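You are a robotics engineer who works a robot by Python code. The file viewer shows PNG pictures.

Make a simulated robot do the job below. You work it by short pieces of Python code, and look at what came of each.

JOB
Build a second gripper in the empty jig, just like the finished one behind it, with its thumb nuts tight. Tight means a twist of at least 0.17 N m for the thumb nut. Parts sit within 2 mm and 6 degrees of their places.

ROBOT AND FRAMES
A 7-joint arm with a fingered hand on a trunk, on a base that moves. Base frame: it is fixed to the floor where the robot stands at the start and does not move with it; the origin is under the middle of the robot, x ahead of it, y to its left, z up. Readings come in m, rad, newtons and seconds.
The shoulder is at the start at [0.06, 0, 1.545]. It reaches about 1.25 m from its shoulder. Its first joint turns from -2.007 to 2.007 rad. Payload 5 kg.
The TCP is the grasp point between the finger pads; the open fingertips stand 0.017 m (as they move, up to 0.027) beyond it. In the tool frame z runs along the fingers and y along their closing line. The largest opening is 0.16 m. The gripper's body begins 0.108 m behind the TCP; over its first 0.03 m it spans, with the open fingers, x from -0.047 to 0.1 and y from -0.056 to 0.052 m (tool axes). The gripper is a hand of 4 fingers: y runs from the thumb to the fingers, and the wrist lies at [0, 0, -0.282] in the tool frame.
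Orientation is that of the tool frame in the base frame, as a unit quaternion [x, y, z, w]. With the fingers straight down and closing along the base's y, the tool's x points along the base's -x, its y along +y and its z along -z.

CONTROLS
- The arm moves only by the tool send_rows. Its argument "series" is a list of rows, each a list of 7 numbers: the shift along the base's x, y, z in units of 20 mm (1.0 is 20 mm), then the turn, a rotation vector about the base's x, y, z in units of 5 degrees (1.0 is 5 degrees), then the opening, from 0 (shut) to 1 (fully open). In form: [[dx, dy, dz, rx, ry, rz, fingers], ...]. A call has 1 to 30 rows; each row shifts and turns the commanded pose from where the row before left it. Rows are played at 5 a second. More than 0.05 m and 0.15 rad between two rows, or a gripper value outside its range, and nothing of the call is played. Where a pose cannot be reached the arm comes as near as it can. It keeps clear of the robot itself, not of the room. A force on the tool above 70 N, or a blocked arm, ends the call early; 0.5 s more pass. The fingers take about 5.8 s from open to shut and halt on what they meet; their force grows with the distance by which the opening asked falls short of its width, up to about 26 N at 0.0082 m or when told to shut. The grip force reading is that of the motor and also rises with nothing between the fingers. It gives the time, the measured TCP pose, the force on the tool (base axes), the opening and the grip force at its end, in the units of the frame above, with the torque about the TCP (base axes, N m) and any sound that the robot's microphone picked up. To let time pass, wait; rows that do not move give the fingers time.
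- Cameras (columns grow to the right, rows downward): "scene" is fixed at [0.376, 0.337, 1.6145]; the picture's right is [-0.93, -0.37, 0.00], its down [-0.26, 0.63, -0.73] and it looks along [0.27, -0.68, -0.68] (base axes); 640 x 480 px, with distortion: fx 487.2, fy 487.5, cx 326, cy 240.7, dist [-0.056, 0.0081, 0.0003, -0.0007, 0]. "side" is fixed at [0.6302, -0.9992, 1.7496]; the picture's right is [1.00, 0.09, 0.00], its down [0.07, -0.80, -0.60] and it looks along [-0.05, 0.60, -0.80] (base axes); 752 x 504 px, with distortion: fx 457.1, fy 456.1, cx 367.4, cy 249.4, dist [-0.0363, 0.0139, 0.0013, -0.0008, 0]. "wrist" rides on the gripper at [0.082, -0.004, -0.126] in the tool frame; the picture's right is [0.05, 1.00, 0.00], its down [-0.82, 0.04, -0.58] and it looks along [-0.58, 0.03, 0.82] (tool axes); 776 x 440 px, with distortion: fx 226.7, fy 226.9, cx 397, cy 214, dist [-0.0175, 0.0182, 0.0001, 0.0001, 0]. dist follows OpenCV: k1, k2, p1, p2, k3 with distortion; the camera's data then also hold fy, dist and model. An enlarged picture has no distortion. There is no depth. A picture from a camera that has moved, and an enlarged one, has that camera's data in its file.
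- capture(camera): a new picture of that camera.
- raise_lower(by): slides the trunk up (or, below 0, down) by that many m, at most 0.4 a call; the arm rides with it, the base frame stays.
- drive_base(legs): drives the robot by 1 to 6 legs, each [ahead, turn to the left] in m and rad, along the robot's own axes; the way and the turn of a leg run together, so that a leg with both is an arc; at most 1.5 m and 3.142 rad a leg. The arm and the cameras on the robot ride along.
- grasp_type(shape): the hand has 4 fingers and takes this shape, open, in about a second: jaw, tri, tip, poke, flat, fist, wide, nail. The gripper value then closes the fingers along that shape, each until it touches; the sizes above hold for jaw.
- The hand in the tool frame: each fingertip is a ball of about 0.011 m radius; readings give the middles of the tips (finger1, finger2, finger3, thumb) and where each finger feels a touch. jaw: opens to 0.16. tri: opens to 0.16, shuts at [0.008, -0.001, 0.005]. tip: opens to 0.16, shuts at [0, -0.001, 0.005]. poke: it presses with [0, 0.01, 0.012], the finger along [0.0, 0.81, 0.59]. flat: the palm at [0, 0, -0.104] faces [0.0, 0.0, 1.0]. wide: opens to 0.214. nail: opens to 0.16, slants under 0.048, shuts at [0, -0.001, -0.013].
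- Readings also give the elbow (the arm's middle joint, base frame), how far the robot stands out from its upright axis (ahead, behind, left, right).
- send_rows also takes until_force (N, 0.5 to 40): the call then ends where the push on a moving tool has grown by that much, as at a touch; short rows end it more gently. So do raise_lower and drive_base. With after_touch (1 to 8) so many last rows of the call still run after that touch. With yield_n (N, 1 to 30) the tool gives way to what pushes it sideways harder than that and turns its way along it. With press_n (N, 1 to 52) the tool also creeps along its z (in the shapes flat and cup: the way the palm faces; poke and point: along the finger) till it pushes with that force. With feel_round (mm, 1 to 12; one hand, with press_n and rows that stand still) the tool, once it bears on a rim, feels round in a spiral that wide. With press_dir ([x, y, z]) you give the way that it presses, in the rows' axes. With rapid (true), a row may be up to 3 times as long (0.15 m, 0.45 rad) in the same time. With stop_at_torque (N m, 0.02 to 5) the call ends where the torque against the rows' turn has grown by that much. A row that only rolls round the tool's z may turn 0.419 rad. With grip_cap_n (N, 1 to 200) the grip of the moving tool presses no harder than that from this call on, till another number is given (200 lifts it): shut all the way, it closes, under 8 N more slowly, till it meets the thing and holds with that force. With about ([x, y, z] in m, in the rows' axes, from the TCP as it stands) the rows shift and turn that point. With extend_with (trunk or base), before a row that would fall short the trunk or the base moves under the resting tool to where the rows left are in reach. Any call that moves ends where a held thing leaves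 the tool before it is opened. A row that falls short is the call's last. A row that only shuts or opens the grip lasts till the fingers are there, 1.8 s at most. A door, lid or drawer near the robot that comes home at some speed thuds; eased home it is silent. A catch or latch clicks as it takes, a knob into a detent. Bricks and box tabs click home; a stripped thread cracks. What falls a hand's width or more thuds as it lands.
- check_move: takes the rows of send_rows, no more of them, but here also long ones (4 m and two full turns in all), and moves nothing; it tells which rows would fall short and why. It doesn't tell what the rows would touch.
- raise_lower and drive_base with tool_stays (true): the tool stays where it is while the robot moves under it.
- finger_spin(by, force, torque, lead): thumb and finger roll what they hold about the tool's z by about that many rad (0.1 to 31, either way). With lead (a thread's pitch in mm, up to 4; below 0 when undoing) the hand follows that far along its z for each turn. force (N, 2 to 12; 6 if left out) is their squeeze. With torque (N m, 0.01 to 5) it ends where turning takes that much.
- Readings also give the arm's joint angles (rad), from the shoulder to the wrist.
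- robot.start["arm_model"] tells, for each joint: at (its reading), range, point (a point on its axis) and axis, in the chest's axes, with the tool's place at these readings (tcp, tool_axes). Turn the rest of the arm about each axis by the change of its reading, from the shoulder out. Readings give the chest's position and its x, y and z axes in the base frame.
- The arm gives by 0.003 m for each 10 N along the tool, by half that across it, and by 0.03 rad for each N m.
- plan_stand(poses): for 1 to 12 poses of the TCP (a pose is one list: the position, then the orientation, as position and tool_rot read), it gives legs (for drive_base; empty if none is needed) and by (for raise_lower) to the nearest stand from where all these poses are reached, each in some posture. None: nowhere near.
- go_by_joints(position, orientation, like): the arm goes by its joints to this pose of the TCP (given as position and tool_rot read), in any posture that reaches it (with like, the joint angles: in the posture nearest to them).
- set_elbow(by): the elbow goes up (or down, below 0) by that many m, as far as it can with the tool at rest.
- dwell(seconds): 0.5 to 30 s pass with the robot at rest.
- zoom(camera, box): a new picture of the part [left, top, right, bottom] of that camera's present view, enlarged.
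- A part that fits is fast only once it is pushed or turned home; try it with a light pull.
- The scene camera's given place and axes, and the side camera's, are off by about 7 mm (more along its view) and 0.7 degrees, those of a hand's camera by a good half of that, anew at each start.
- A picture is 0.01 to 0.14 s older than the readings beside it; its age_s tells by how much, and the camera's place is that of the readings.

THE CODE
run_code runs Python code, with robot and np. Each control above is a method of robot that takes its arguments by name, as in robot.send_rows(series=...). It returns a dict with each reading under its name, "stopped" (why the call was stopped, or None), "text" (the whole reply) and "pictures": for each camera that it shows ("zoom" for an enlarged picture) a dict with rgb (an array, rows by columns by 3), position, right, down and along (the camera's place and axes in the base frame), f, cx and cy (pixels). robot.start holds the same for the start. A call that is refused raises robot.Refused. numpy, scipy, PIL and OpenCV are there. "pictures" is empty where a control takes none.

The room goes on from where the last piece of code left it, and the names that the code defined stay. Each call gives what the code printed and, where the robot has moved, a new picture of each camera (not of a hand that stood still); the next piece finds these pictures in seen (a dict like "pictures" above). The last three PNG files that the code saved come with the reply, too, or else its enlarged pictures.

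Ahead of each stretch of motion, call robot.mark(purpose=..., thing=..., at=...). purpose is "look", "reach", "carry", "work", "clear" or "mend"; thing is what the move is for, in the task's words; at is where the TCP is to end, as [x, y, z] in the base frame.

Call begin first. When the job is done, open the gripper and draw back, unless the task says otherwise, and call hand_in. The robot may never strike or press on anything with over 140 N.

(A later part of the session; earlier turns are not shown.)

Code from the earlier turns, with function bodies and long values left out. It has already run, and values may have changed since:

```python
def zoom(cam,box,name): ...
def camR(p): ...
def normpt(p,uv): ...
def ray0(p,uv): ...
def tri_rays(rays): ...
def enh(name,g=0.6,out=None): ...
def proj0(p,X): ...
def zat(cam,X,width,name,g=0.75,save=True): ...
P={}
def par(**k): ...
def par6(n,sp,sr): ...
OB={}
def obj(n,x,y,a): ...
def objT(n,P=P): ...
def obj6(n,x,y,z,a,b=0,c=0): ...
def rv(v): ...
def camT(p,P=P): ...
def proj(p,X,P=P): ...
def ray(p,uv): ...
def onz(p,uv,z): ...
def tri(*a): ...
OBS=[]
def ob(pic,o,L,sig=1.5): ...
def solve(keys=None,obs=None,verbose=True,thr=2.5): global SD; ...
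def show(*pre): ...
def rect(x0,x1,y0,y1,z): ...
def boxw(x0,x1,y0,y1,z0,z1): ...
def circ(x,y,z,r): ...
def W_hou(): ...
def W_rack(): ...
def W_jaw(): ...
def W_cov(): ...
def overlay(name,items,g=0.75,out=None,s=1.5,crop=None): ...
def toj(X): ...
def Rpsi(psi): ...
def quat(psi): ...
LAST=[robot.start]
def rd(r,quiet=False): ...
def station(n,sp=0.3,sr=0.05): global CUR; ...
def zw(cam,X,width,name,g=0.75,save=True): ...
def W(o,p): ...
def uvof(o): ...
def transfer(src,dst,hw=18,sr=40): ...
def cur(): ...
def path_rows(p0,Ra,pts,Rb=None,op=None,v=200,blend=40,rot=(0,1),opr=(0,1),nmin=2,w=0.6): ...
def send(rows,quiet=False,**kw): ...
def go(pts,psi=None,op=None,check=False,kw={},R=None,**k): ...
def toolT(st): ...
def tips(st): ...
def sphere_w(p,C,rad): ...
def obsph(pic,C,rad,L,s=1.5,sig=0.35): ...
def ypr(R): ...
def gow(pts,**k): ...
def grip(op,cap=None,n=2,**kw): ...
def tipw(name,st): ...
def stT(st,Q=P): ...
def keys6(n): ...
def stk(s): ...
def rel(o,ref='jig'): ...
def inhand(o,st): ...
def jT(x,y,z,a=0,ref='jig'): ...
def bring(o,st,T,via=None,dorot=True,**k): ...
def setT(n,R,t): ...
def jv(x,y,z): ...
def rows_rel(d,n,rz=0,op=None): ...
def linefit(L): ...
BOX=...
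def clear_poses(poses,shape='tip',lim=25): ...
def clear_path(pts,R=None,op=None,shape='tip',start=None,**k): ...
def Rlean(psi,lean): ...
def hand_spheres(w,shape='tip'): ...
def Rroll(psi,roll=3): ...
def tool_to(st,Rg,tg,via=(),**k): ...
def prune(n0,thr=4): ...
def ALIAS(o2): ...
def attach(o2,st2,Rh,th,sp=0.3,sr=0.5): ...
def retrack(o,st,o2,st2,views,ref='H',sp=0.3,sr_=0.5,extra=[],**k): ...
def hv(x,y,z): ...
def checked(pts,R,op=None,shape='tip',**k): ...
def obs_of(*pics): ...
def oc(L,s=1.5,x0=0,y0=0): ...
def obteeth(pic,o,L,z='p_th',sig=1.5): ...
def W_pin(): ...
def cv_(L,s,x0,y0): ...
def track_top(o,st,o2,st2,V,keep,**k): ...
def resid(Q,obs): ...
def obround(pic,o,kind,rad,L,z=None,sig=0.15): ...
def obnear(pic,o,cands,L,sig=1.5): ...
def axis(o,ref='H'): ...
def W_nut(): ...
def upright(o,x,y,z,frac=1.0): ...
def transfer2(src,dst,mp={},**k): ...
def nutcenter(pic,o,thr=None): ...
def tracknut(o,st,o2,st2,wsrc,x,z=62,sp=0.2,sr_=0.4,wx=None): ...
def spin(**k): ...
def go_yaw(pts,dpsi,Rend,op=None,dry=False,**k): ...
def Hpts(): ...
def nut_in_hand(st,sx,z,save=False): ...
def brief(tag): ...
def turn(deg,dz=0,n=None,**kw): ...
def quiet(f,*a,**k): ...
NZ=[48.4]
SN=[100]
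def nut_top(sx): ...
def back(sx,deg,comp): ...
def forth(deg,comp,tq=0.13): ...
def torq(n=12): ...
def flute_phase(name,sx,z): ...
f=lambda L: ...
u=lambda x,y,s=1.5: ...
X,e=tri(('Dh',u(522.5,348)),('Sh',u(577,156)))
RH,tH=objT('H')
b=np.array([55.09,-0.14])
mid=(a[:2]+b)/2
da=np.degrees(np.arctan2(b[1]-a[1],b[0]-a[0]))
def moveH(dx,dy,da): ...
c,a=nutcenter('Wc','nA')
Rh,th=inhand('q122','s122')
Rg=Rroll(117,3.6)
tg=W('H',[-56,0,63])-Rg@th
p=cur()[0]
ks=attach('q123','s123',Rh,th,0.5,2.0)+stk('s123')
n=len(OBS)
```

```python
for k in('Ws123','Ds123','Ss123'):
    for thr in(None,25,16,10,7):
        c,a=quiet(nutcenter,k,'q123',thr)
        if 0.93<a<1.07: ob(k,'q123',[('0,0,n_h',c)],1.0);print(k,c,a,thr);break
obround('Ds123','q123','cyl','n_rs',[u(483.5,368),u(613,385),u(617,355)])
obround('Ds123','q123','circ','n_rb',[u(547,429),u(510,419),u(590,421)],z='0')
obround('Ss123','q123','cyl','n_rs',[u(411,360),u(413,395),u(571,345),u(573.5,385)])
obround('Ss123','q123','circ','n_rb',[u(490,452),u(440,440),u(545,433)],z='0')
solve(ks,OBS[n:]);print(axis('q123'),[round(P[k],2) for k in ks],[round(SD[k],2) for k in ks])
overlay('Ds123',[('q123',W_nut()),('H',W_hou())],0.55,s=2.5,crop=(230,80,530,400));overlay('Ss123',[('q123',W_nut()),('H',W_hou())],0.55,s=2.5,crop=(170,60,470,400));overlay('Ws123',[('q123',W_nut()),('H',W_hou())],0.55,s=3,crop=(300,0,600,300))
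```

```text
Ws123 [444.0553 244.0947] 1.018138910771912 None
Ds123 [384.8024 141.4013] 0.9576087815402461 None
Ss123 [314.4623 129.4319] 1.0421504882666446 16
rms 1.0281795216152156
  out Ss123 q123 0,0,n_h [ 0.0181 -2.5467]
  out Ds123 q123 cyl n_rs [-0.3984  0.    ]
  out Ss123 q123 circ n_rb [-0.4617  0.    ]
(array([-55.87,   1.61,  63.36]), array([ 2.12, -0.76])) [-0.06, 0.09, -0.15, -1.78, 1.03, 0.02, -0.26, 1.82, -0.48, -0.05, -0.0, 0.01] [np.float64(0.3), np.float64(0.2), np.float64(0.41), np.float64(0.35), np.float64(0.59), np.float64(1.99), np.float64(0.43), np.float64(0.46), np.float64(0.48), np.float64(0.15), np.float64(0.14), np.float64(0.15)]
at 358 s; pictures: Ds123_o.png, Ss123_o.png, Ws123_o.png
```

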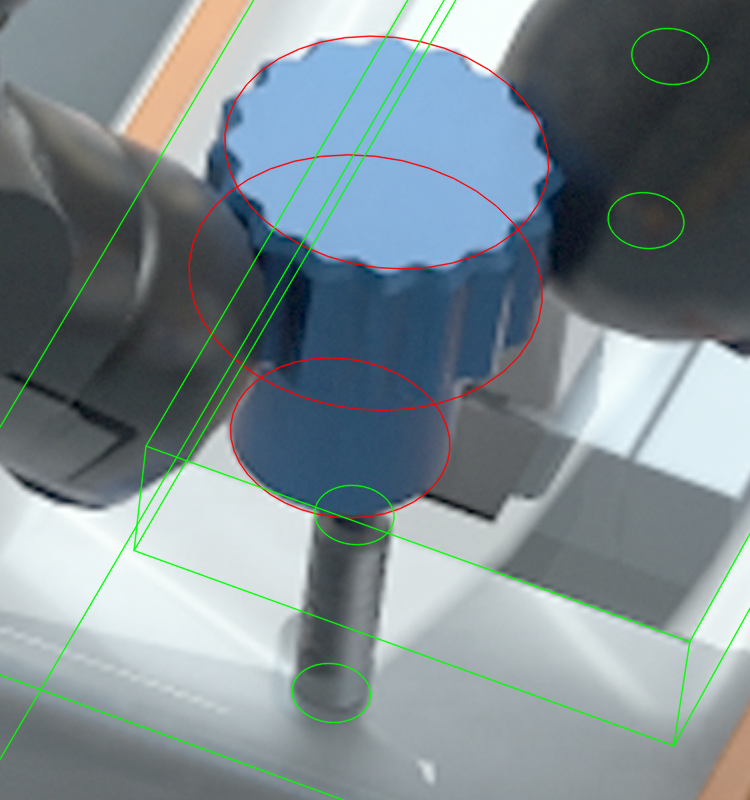

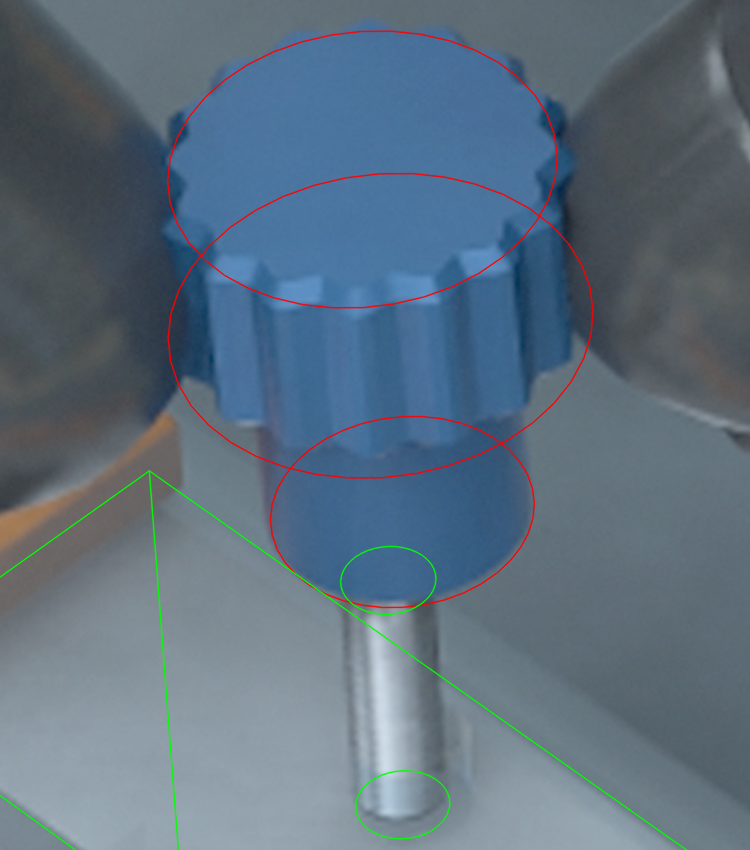

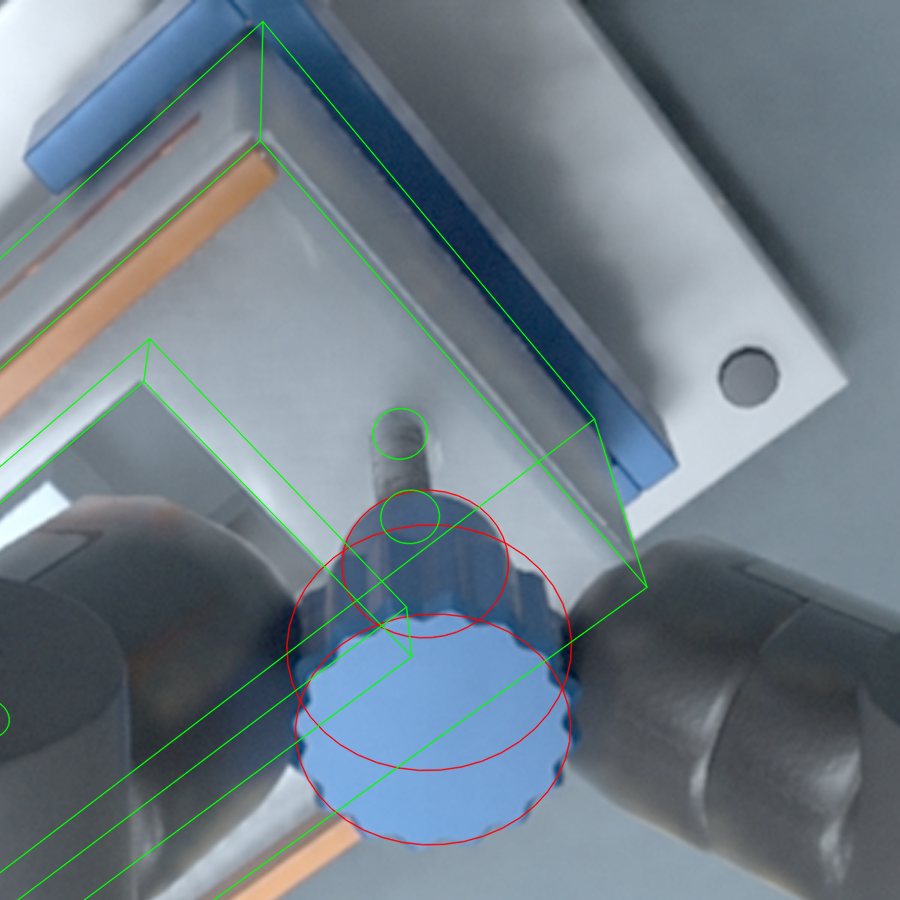

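```python
del OBS[n:]
cr=lambda L,s,c:[((x+c[0]*s+0.5)/s-0.5,(y+c[1]*s+0.5)/s-0.5) for x,y in L]
ob('Ws123','q123',[('0,0,n_h',(444.06,244.09))],1.0);ob('Ds123','q123',[('0,0,n_h',(384.8,141.4))],1.0);ob('Ss123','q123',[('0,0,n_h',cr([(364,157)],2.5,(170,60))[0])],1.0)
obround('Ds123','q123','cyl','n_rs',cr([(233,420),(455,410),(448,450)],2.5,(230,80)))
obround('Ds123','q123','circ','n_rb',cr([(345,515),(270,495),(420,497)],2.5,(230,80)),z='0.3')
obround('Ss123','q123','cyl','n_rs',cr([(261,460),(265,520),(525,430),(530,490)],2.5,(170,60)))
obround('Ss123','q123','circ','n_rb',cr([(395,601),(300,575),(490,565)],2.5,(170,60)),z='0.3')
obround('Ws123','q123','circ','n_rb',cr([(425,492),(365,515),(490,522)],3,(300,0)),z='0.3')
solve(ks,OBS[n:]); print(axis('q123'),[round(P[k],2) for k in ks]); print(((W('q123',[0,0,P['n_h']])-objT('H')[1])@objT('H')[0]).round(2))
overlay('Ds123',[('q123',W_nut()),('H',W_hou())],0.55,s=2.5,crop=(230,80,530,400));overlay('Ss123',[('q123',W_nut()),('H',W_hou())],0.55,s=2.5,crop=(170,60,470,400))
```

```text
rms 0.7429507548214347
(array([-55.86,   1.49,  63.35]), array([ 1.17, -1.1 ])) [0.13, 0.1, -0.2, -1.31, 0.18, 0.01, -0.17, 1.53, -0.54, -0.09, -0.01, -0.0]
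[-55.34   1.    88.81]
at 358 s; pictures: Ds123_o.png, Ss123_o.png
```

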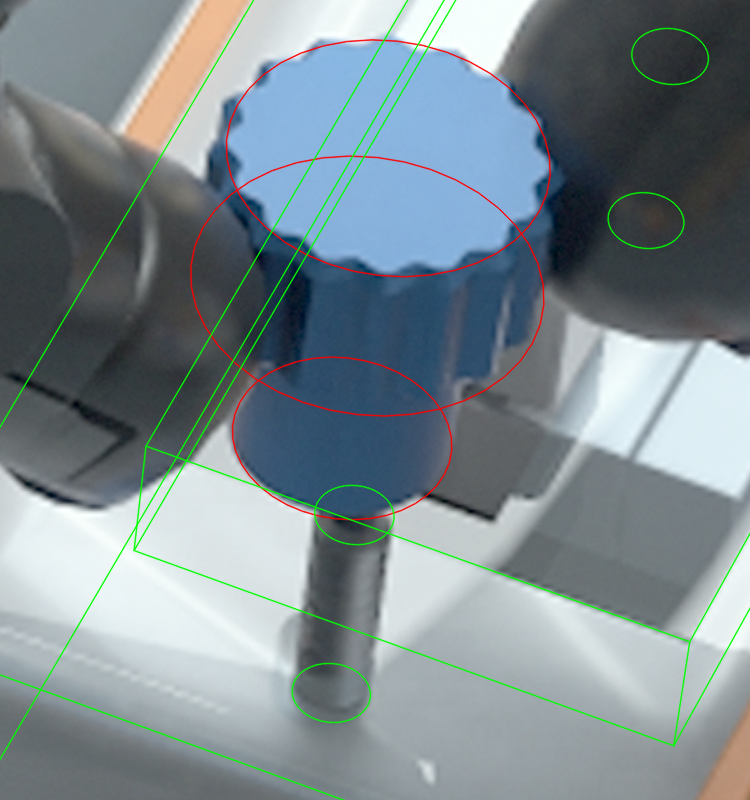

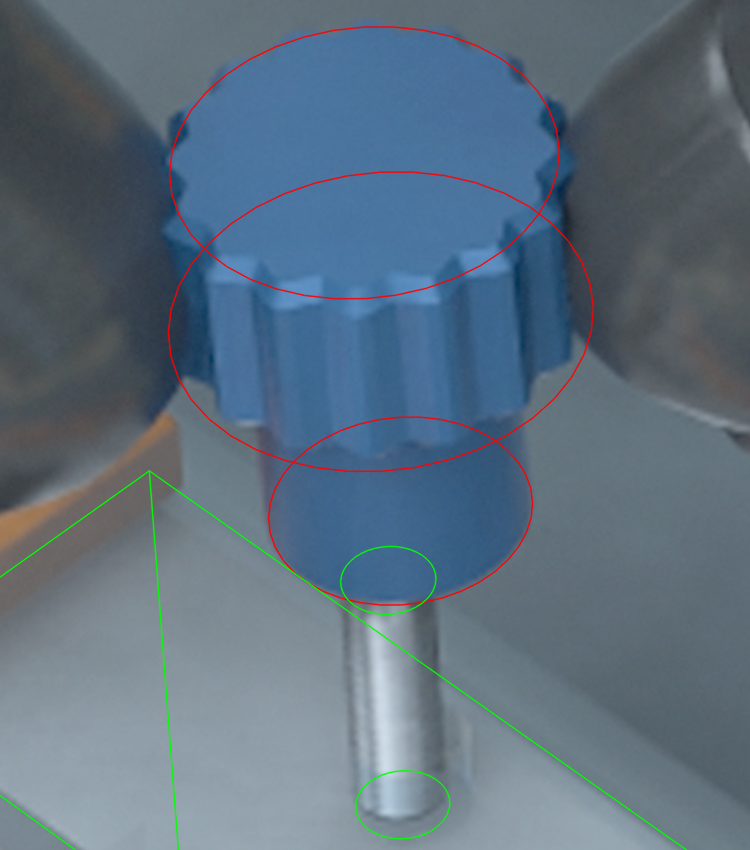

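```python
bring('q123','s123',upright('q123',-56,0,48.5,0.8),via=[(0,0,11)],v=14,blend=2,rot=(0,0.3),kw=dict(until_force=3,quiet=True));brief('down')
NZ[0]=49+max(0,(cur()[0][2]-objT('H')[1][2])-73.7);print(nut_top(-56))
zw('side',W('H',[-56,0,58]),100,'D');zw('scene',W('H',[-56,0,58]),80,'S');zw('wrist',W('H',[-56,0,58]),120,'Wr')
```

```text
shift [  0.83  -0.91 -14.85] turn [ 0.55 -1.16 -0.  ]
    err [ 1.47 -1.09 -1.25]
down t 360.2 pos [-57.1  -2.4  71.7] ypr [116.9  -0.2   2.5] F [-0.5, 2.4, 2.1] T [0.08, -0.03, 0.01] op 0.0188 7.4 | stopped in row 9: the force on the tool changed by as much as was asked; the commanded pose now lies on the row's line, as far along as the tool got 
(array([-55.8 ,  -0.4 ,  48.37]), 2)
at 360 s; pictures: scene, wrist, side, D.png, S.png, Wr.png
```

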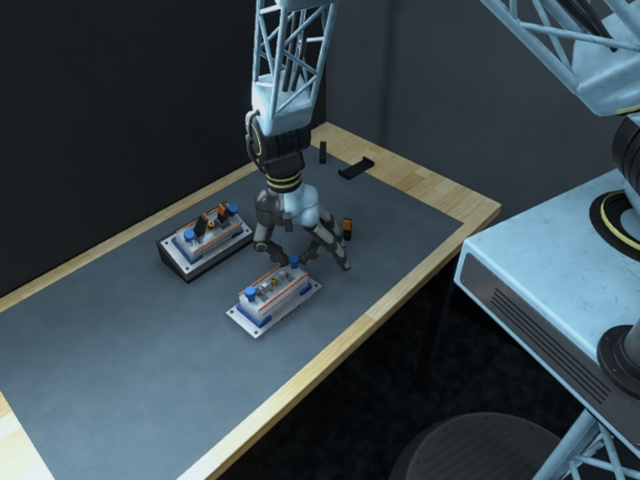

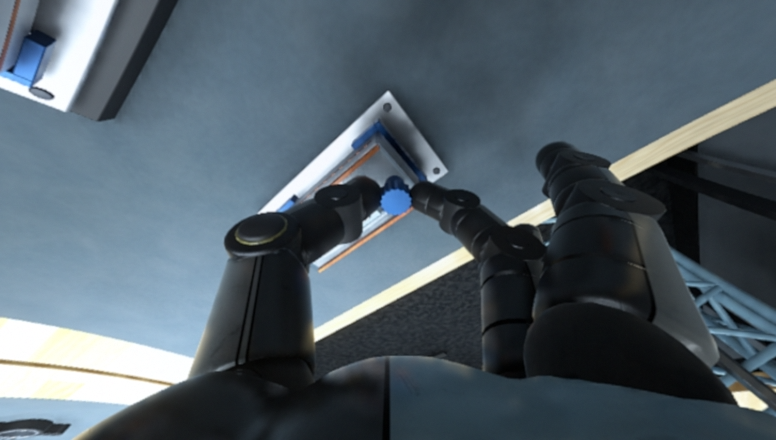

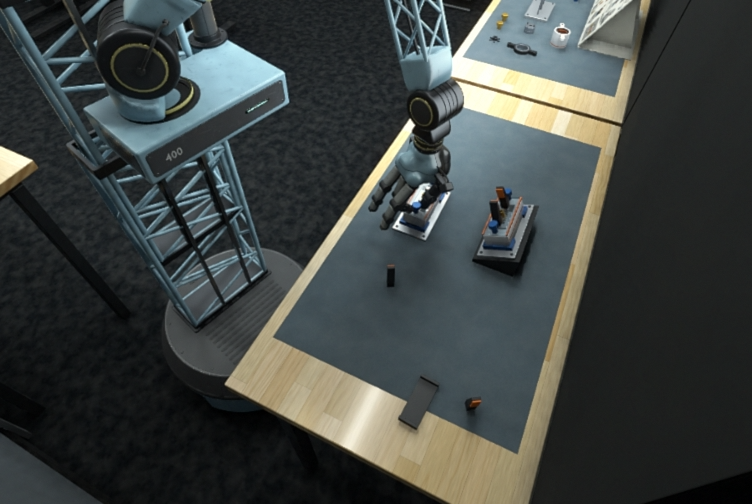

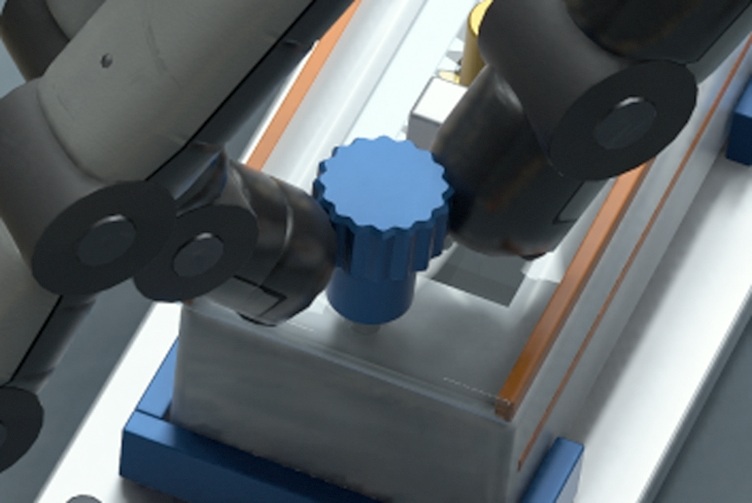

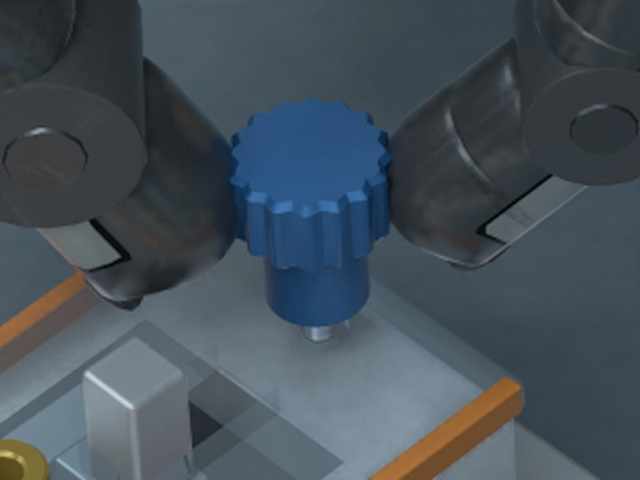

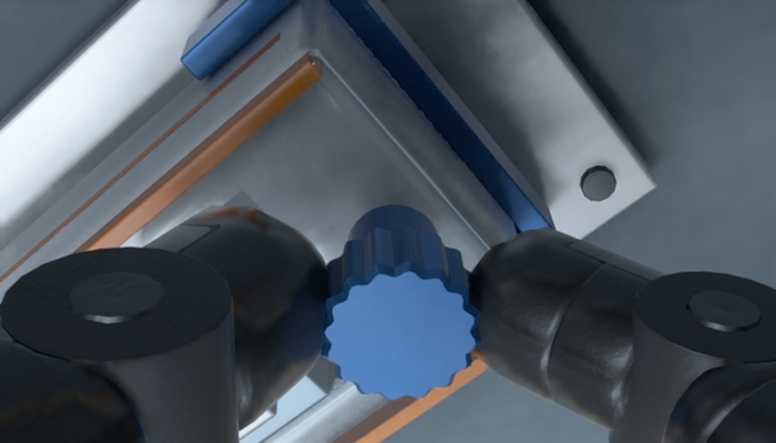

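```python
robot.mark(purpose='work',thing='thumb nut',at=list(map(float,W('H',[-56,0,70])/1000)))
send(rows_rel(np.array([0.8,0.2,-0.3])+hv(0.3,0.8,0),12,rz=-96),quiet=True,until_force=8,stop_at_torque=0.13);brief('turned')
print(nut_top(-56))
zw('side',W('H',[-56,0,58]),100,'D');zw('scene',W('H',[-56,0,58]),80,'S');zw('wrist',W('H',[-56,0,58]),120,'Wr')
```

```text
turned t 363.1 pos [-55.7  -1.   73.2] ypr [20.6 -0.3  2.3] F [0.0, -0.1, 0.4] T [-0.01, -0.01, 0.01] op 0.0182 7.9 |  
None
at 363 s; pictures: scene, wrist, side, D.png, S.png, Wr.png
```

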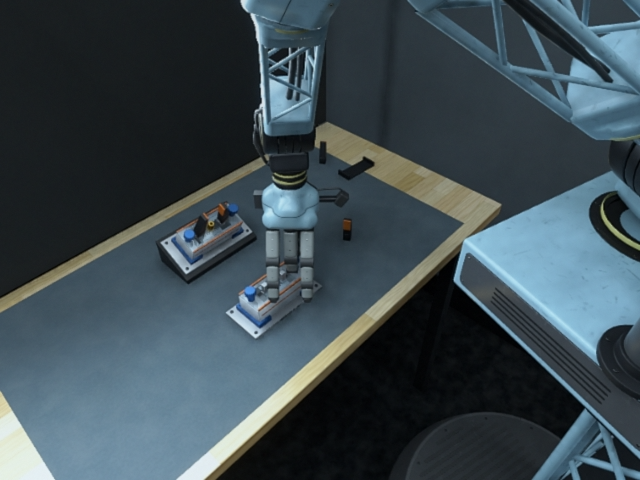

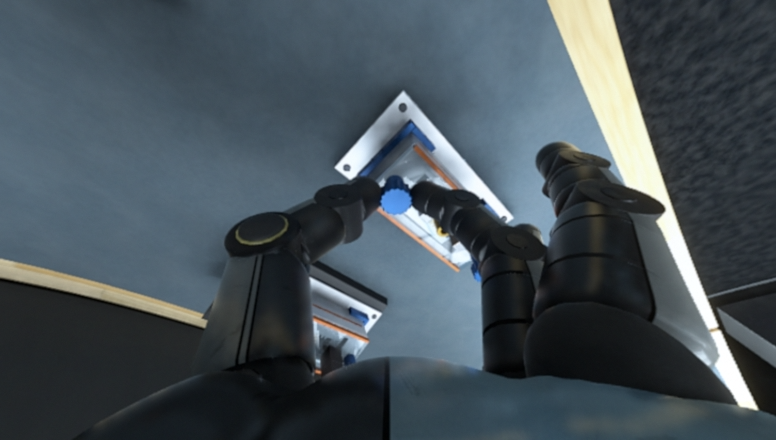

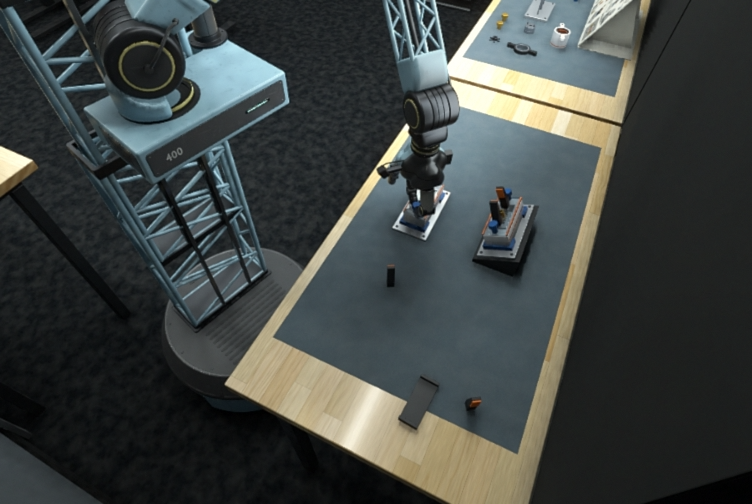

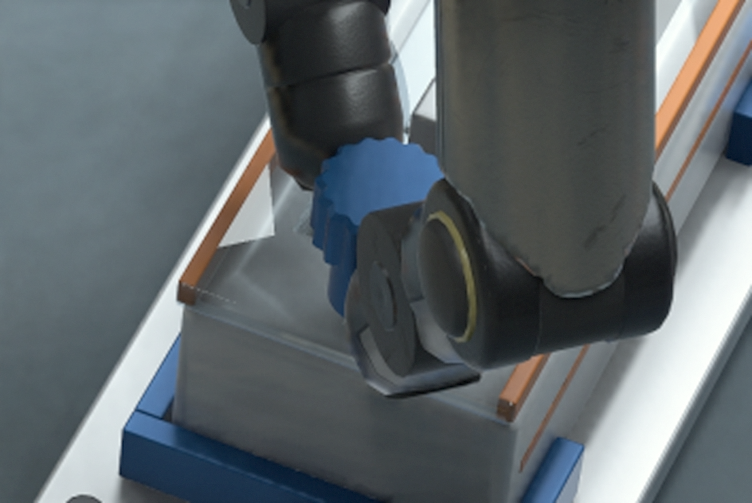

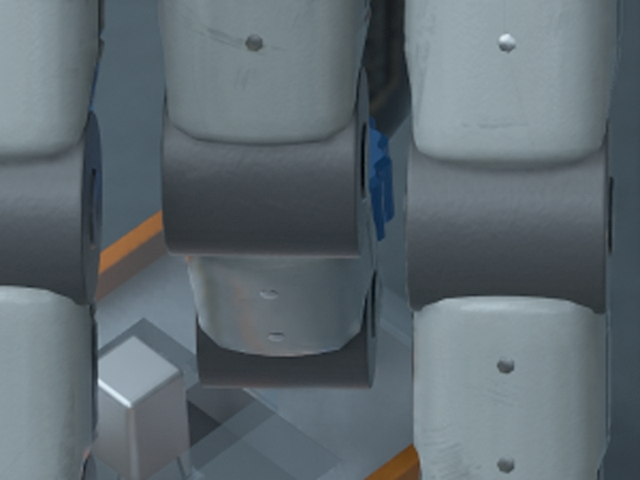

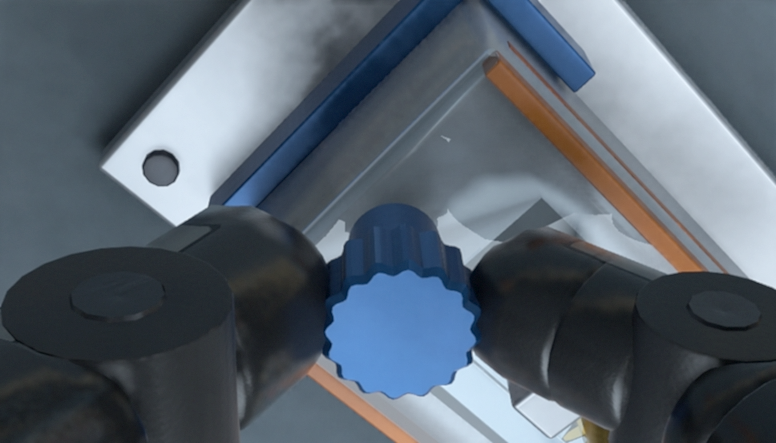

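```python
NZ[0]=48.2
for i in range(5):
    z0_=NZ[0]
    c=back(-56,98,np.array([0.8,0.2,-0.35]))
    if np.hypot(c[0],c[1]+0.5)>2.8: break
    s=forth(98,np.array([0.8,0.2,-0.55]))
    if s: break
zw('side',W('H',[-56,0,58]),100,'D');zw('wrist',W('H',[-56,0,58]),120,'Wr')
```

```text
back   t 367.5 pos [-56.5  -0.3  73.9] ypr [119.   -0.2   2.2] F [-0.2, 0.7, -0.6] T [0.0, 0.0, -0.01] op 0.0257 0.0 |  
   nut (array([-55.95,  -0.79,  48.35]), 2) in hand [-0.63 -1.49 -0.69] 1.02
turned t 371.6 pos [-56.2  -0.3  72.2] ypr [20.9 -0.2  2.2] F [0.0, 1.0, 0.1] T [-0.02, 0.01, 0.01] op 0.0204 8.6 |  
back   t 376.1 pos [-56.5   0.   73. ] ypr [118.9  -0.2   2.2] F [-0.2, 0.5, 0.3] T [0.05, 0.01, -0.01] op 0.0277 0.0 |  
   nut (array([-55.91,  -0.75,  48.17]), 2) in hand [ 0.5  -1.35 -1.52] 1.0
turned t 380.6 pos [-55.2  -1.1  73. ] ypr [20.5 -0.2  2.3] F [-0.4, 3.2, -0.6] T [0.04, 0.03, 0.02] op 0.0176 8.0 |  
back   t 385.1 pos [-57.2   0.6  72.7] ypr [119.   -0.    2.4] F [0.9, 0.6, 0.1] T [-0.03, 0.01, -0.01] op 0.027 0.0 |  
   nut (array([-55.86,  -0.09,  47.92]), 2) in hand [ 0.32 -0.8  -1.07] 1.01
turned t 389.2 pos [-56.4  -0.4  73.5] ypr [20.9 -0.2  2.5] F [2.1, 2.5, 0.4] T [0.01, -0.01, 0.0] op 0.0187 7.6 |  
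back   t 393.6 pos [-57.6  -0.6  73.3] ypr [119.1  -0.2   2.5] F [0.1, 0.2, 0.2] T [0.01, -0.02, 0.03] op 0.0269 0.0 |  
   nut (array([-55.92,   0.05,  47.73]), 2) in hand [ 0.06 -1.35  0.06] 1.0
turned t 397.9 pos [-56.9  -1.4  71.5] ypr [20.8 -0.1  2.4] F [-0.9, 0.9, -0.5] T [-0.01, -0.01, 0.0] op 0.0207 7.7 |  
back   t 402.0 pos [-57.2  -0.7  73.3] ypr [119.1   0.1   2.4] F [-0.7, -0.4, 0.4] T [0.01, 0.03, -0.04] op 0.0278 0.1 |  
   nut (array([-55.63,   0.12,  47.22]), 2) in hand [ 0.1  -0.33 -0.47] 0.99
turned t 406.2 pos [-55.8  -2.2  73.3] ypr [20.7 -0.2  2.3] F [-1.2, -1.1, 0.2] T [0.01, -0.01, 0.04] op 0.0178 8.0 |
at 406 s; pictures: scene, wrist, side, D.png, Wr.png
```

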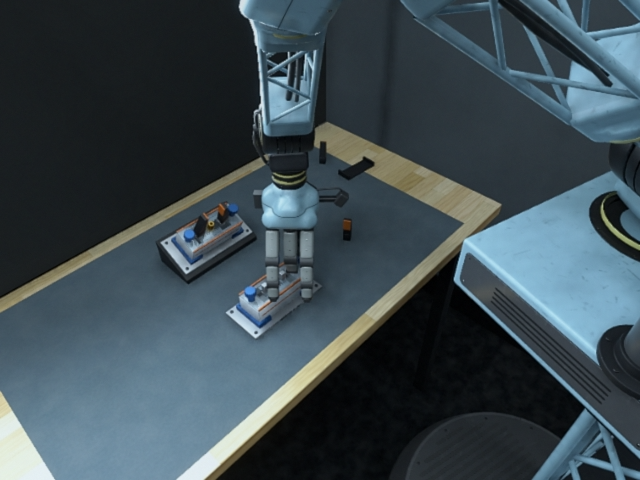

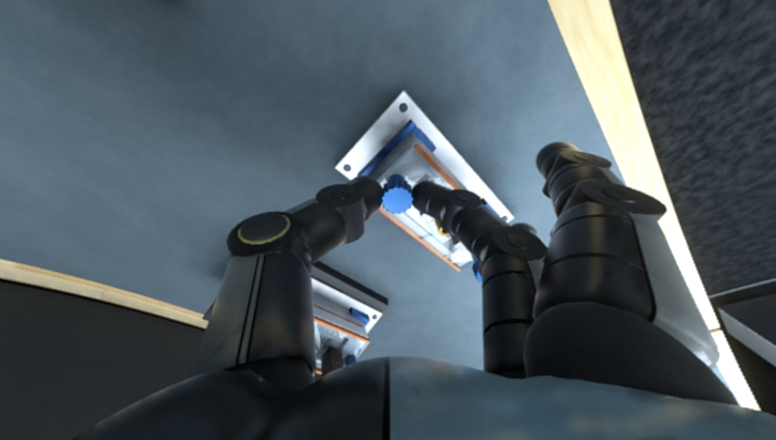

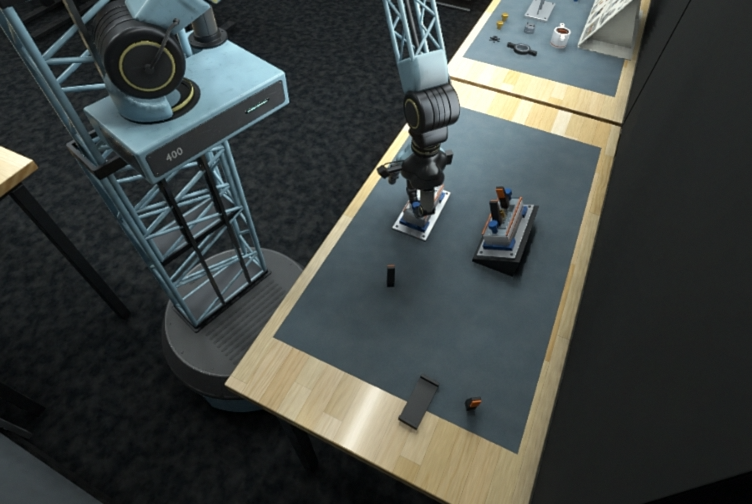

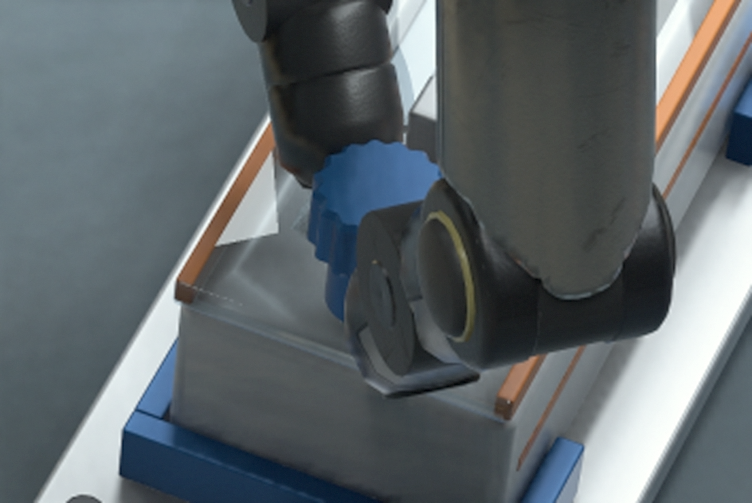

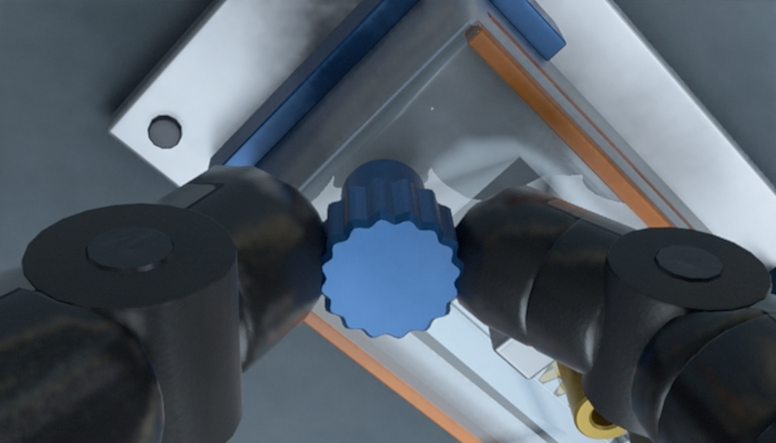

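```python
for i in range(10):
    z0_=NZ[0]
    c=back(-56,98,np.array([0.8,0.2,-0.3]))
    if np.hypot(c[0],c[1]+0.5)>2.8 or NZ[0]<45.62: break
    s=forth(98,np.array([0.8,0.2,-0.65]))
    if s or LAST[0]['wrist_torque'][2]>0.09: break
zw('side',W('H',[-56,0,58]),100,'D');zw('scene',W('H',[-56,0,58]),80,'S');zw('wrist',W('H',[-56,0,58]),120,'Wr')
```

```text
back   t 410.6 pos [-56.9   0.5  73.2] ypr [118.9   0.1   2.4] F [0.4, 0.5, 0.0] T [0.05, 0.0, -0.01] op 0.0261 0.1 |  
   nut (array([-55.72,  -0.37,  47.26]), 2) in hand [-0.72 -1.47  1.25] 1.01
turned t 414.9 pos [-55.6  -0.2  72.6] ypr [20.7 -0.3  2.3] F [3.7, 1.3, -0.4] T [0.01, 0.0, 0.04] op 0.0193 8.0 |  
back   t 419.4 pos [-56.1  -0.6  71.7] ypr [118.9  -0.    2.4] F [1.0, 0.1, -1.1] T [-0.06, 0.02, -0.01] op 0.0263 0.1 |  
   nut (array([-55.95,  -0.13,  47.11]), 2) in hand [-0.51 -1.12 -0.69] 0.99
turned t 423.6 pos [-55.6  -2.2  71.8] ypr [20.9 -0.3  2.4] F [1.4, -0.1, -0.3] T [-0.01, 0.03, 0.0] op 0.0176 7.4 |  
back   t 428.1 pos [-56.4   2.   71.2] ypr [119.1   0.    2.5] F [0.2, 0.1, -0.2] T [-0.03, -0.02, -0.03] op 0.0266 0.1 |  
   nut (array([-55.59,   0.05,  46.49]), 2) in hand [-0.32 -1.47 -0.57] 1.0
turned t 432.3 pos [-56.3  -2.3  69.4] ypr [20.5 -0.3  2.4] F [0.8, 0.7, 1.0] T [0.02, 0.02, 0.04] op 0.0186 8.5 |  
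back   t 436.7 pos [-57.6   0.8  71.9] ypr [119.1  -0.2   2.5] F [-0.1, 0.1, 0.1] T [0.02, 0.02, 0.0] op 0.026 0.0 |  
   nut (array([-55.92,   0.02,  46.66]), 2) in hand [-0.36 -1.   -2.93] 1.0
turned t 440.9 pos [-56.8  -0.3  69.1] ypr [20.8 -0.1  2.4] F [1.1, 0.0, 0.5] T [0.03, 0.01, -0.03] op 0.0198 8.0 |  
back   t 445.4 pos [-56.2  -0.2  69.5] ypr [119.3   0.1   2.4] F [0.7, -0.5, 0.3] T [0.01, 0.03, -0.03] op 0.0273 0.0 |  
   nut (array([-55.86,   0.01,  46.42]), 2) in hand [ 0.17 -0.64 -3.9 ] 1.0
turned t 449.5 pos [-55.6   0.1  66.9] ypr [20.7 -0.4  2.3] F [3.3, 1.4, 4.3] T [0.0, 0.01, 0.04] op 0.0193 8.2 |  
back   t 454.8 pos [-56.2   0.   67.5] ypr [118.9  -0.1   2.3] F [0.3, -0.2, 0.8] T [-0.02, -0.01, 0.02] op 0.0272 0.1 |  
   nut (array([-55.46,   0.18,  45.71]), 2) in hand [-0.43 -0.89 -4.45] 1.0
turned t 459.0 pos [-56.3  -1.1  66.6] ypr [20.6 -0.3  2.5] F [1.0, -0.6, 0.8] T [-0.01, 0.0, 0.01] op 0.0197 8.2 |  
back   t 463.5 pos [-57.2  -1.   65.4] ypr [118.9  -0.1   2.2] F [-0.7, -0.2, -0.6] T [0.0, 0.03, -0.01] op 0.027 0.0 |  
   nut (array([-55.69,   0.17,  45.71]), 2) in hand [ 0.08 -0.74 -6.69] 1.0
turned t 467.7 pos [-56.6  -0.2  64.6] ypr [20.7 -0.5  2.5] F [2.2, 1.8, 0.6] T [-0.03, -0.05, 0.04] op 0.0197 8.6 |  
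back   t 470.7 pos [-58.1  -0.4  64.6] ypr [42.  -0.2  2.4] F [-0.4, -0.9, 1.0] T [-0.05, -0.04, 0.01] op 0.0276 0.1 | stopped in row 5: the force on the tool changed by as much as was asked; the commanded pose now lies on the row's line, as far along as the tool got 
Traceback (most recent call last):
  File "code124", line 3, in <module>
    c=back(-56,98,np.array([0.8,0.2,-0.3]))
  File "code97", line 20, in back
    send(rows_rel(-comp,12,rz=deg),quiet=True,until_force=6);brief('back  ');assert not LAST[0]['stopped']
                                                                                    ^^^^^^^^^^^^^^^^^^^^^^
AssertionError
at 471 s; pictures: scene, wrist, side, 703_zoom.png, 704_zoom.png, 706_zoom.png
```

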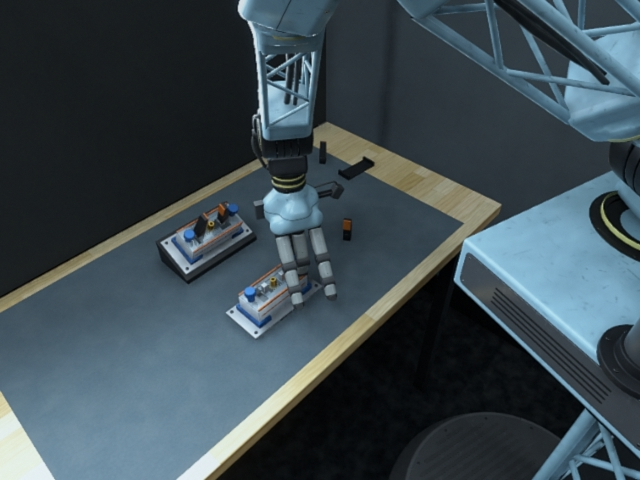

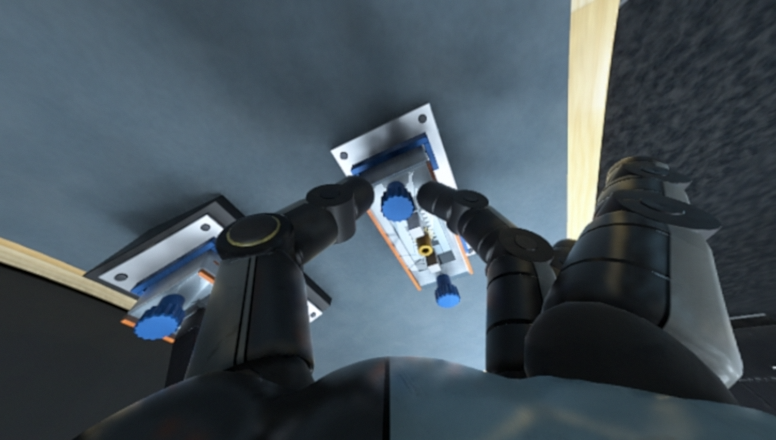

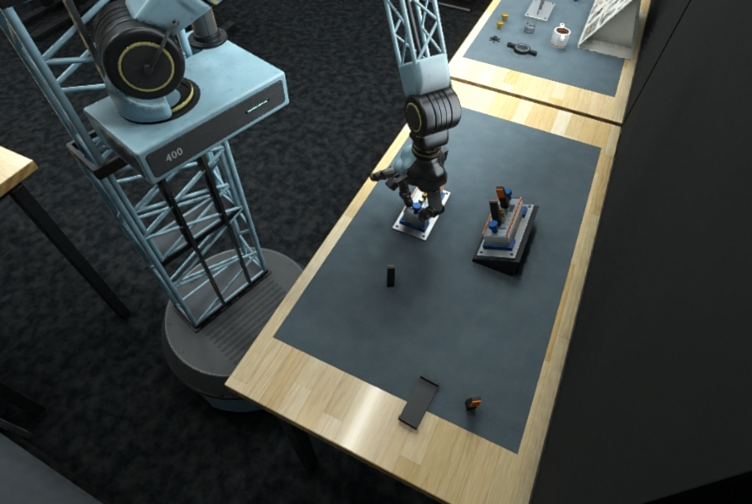

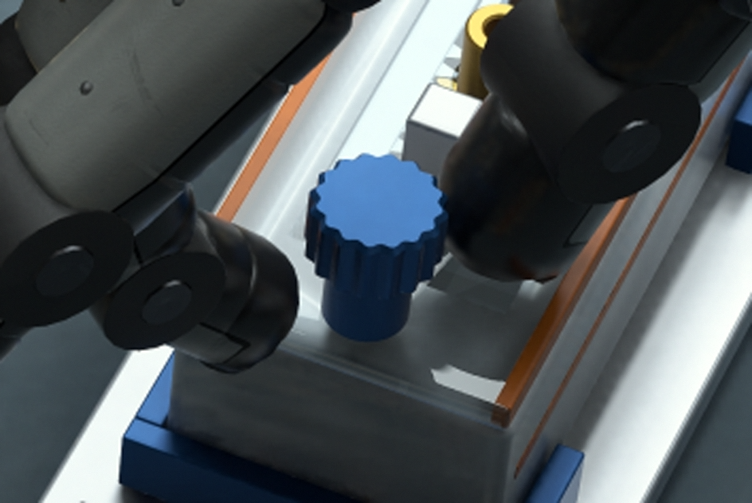

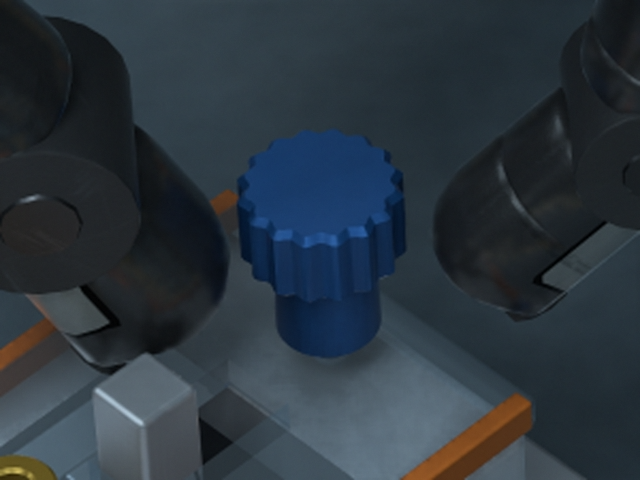

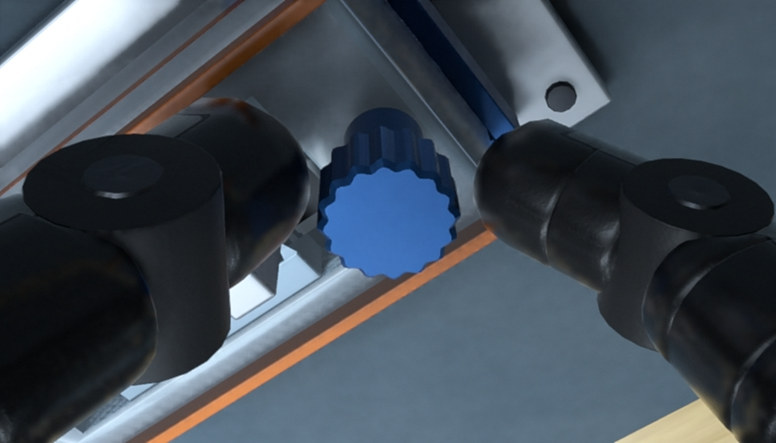

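```python
psi=ypr(cur()[1])[0];rest=119-psi
send(rows_rel([0,0,5.5],3)+rows_rel(np.array([-0.6,-0.15,1.0]),10,rz=rest),quiet=True,until_force=6);brief('back  ')
m=nut_top(-56);print(m);NZ[0]=45.6
SN[0]=140;print(nut_in_hand('s140',-56,NZ[0]))
zw('side',W('H',[-56,0,50]),110,'D',save=False);zw('scene',W('H',[-56,0,50]),90,'S',save=False);zw('wrist',W('H',[-56,0,58]),120,'Wr',save=False)
for k in('D','S','Wr'): overlay(k,[('H',W_hou()),(jT(-56,0,45.4,0,'H'),W_nut()),tipw(k,'s140')],g=0.7,s=1.4)
print(flute_phase('D',-56,45.5))
```

```text
back   t 473.9 pos [-58.5   0.4  70.4] ypr [118.9  -0.1   2.5] F [-0.5, -0.4, -0.5] T [0.0, 0.01, 0.02] op 0.0282 0.1 |  
(array([-54.91,  -1.05,  45.74]), 2)
Wn centre [381.8 230.8] pred [389. 234.] area ratio 1.01
(array([-1.1548, -3.238 ,  0.1553]), np.float64(1.014592216967776))
(np.int64(16), 8.0)
at 474 s; pictures: scene, wrist, side, D_o.png, S_o.png, Wr_o.png
```

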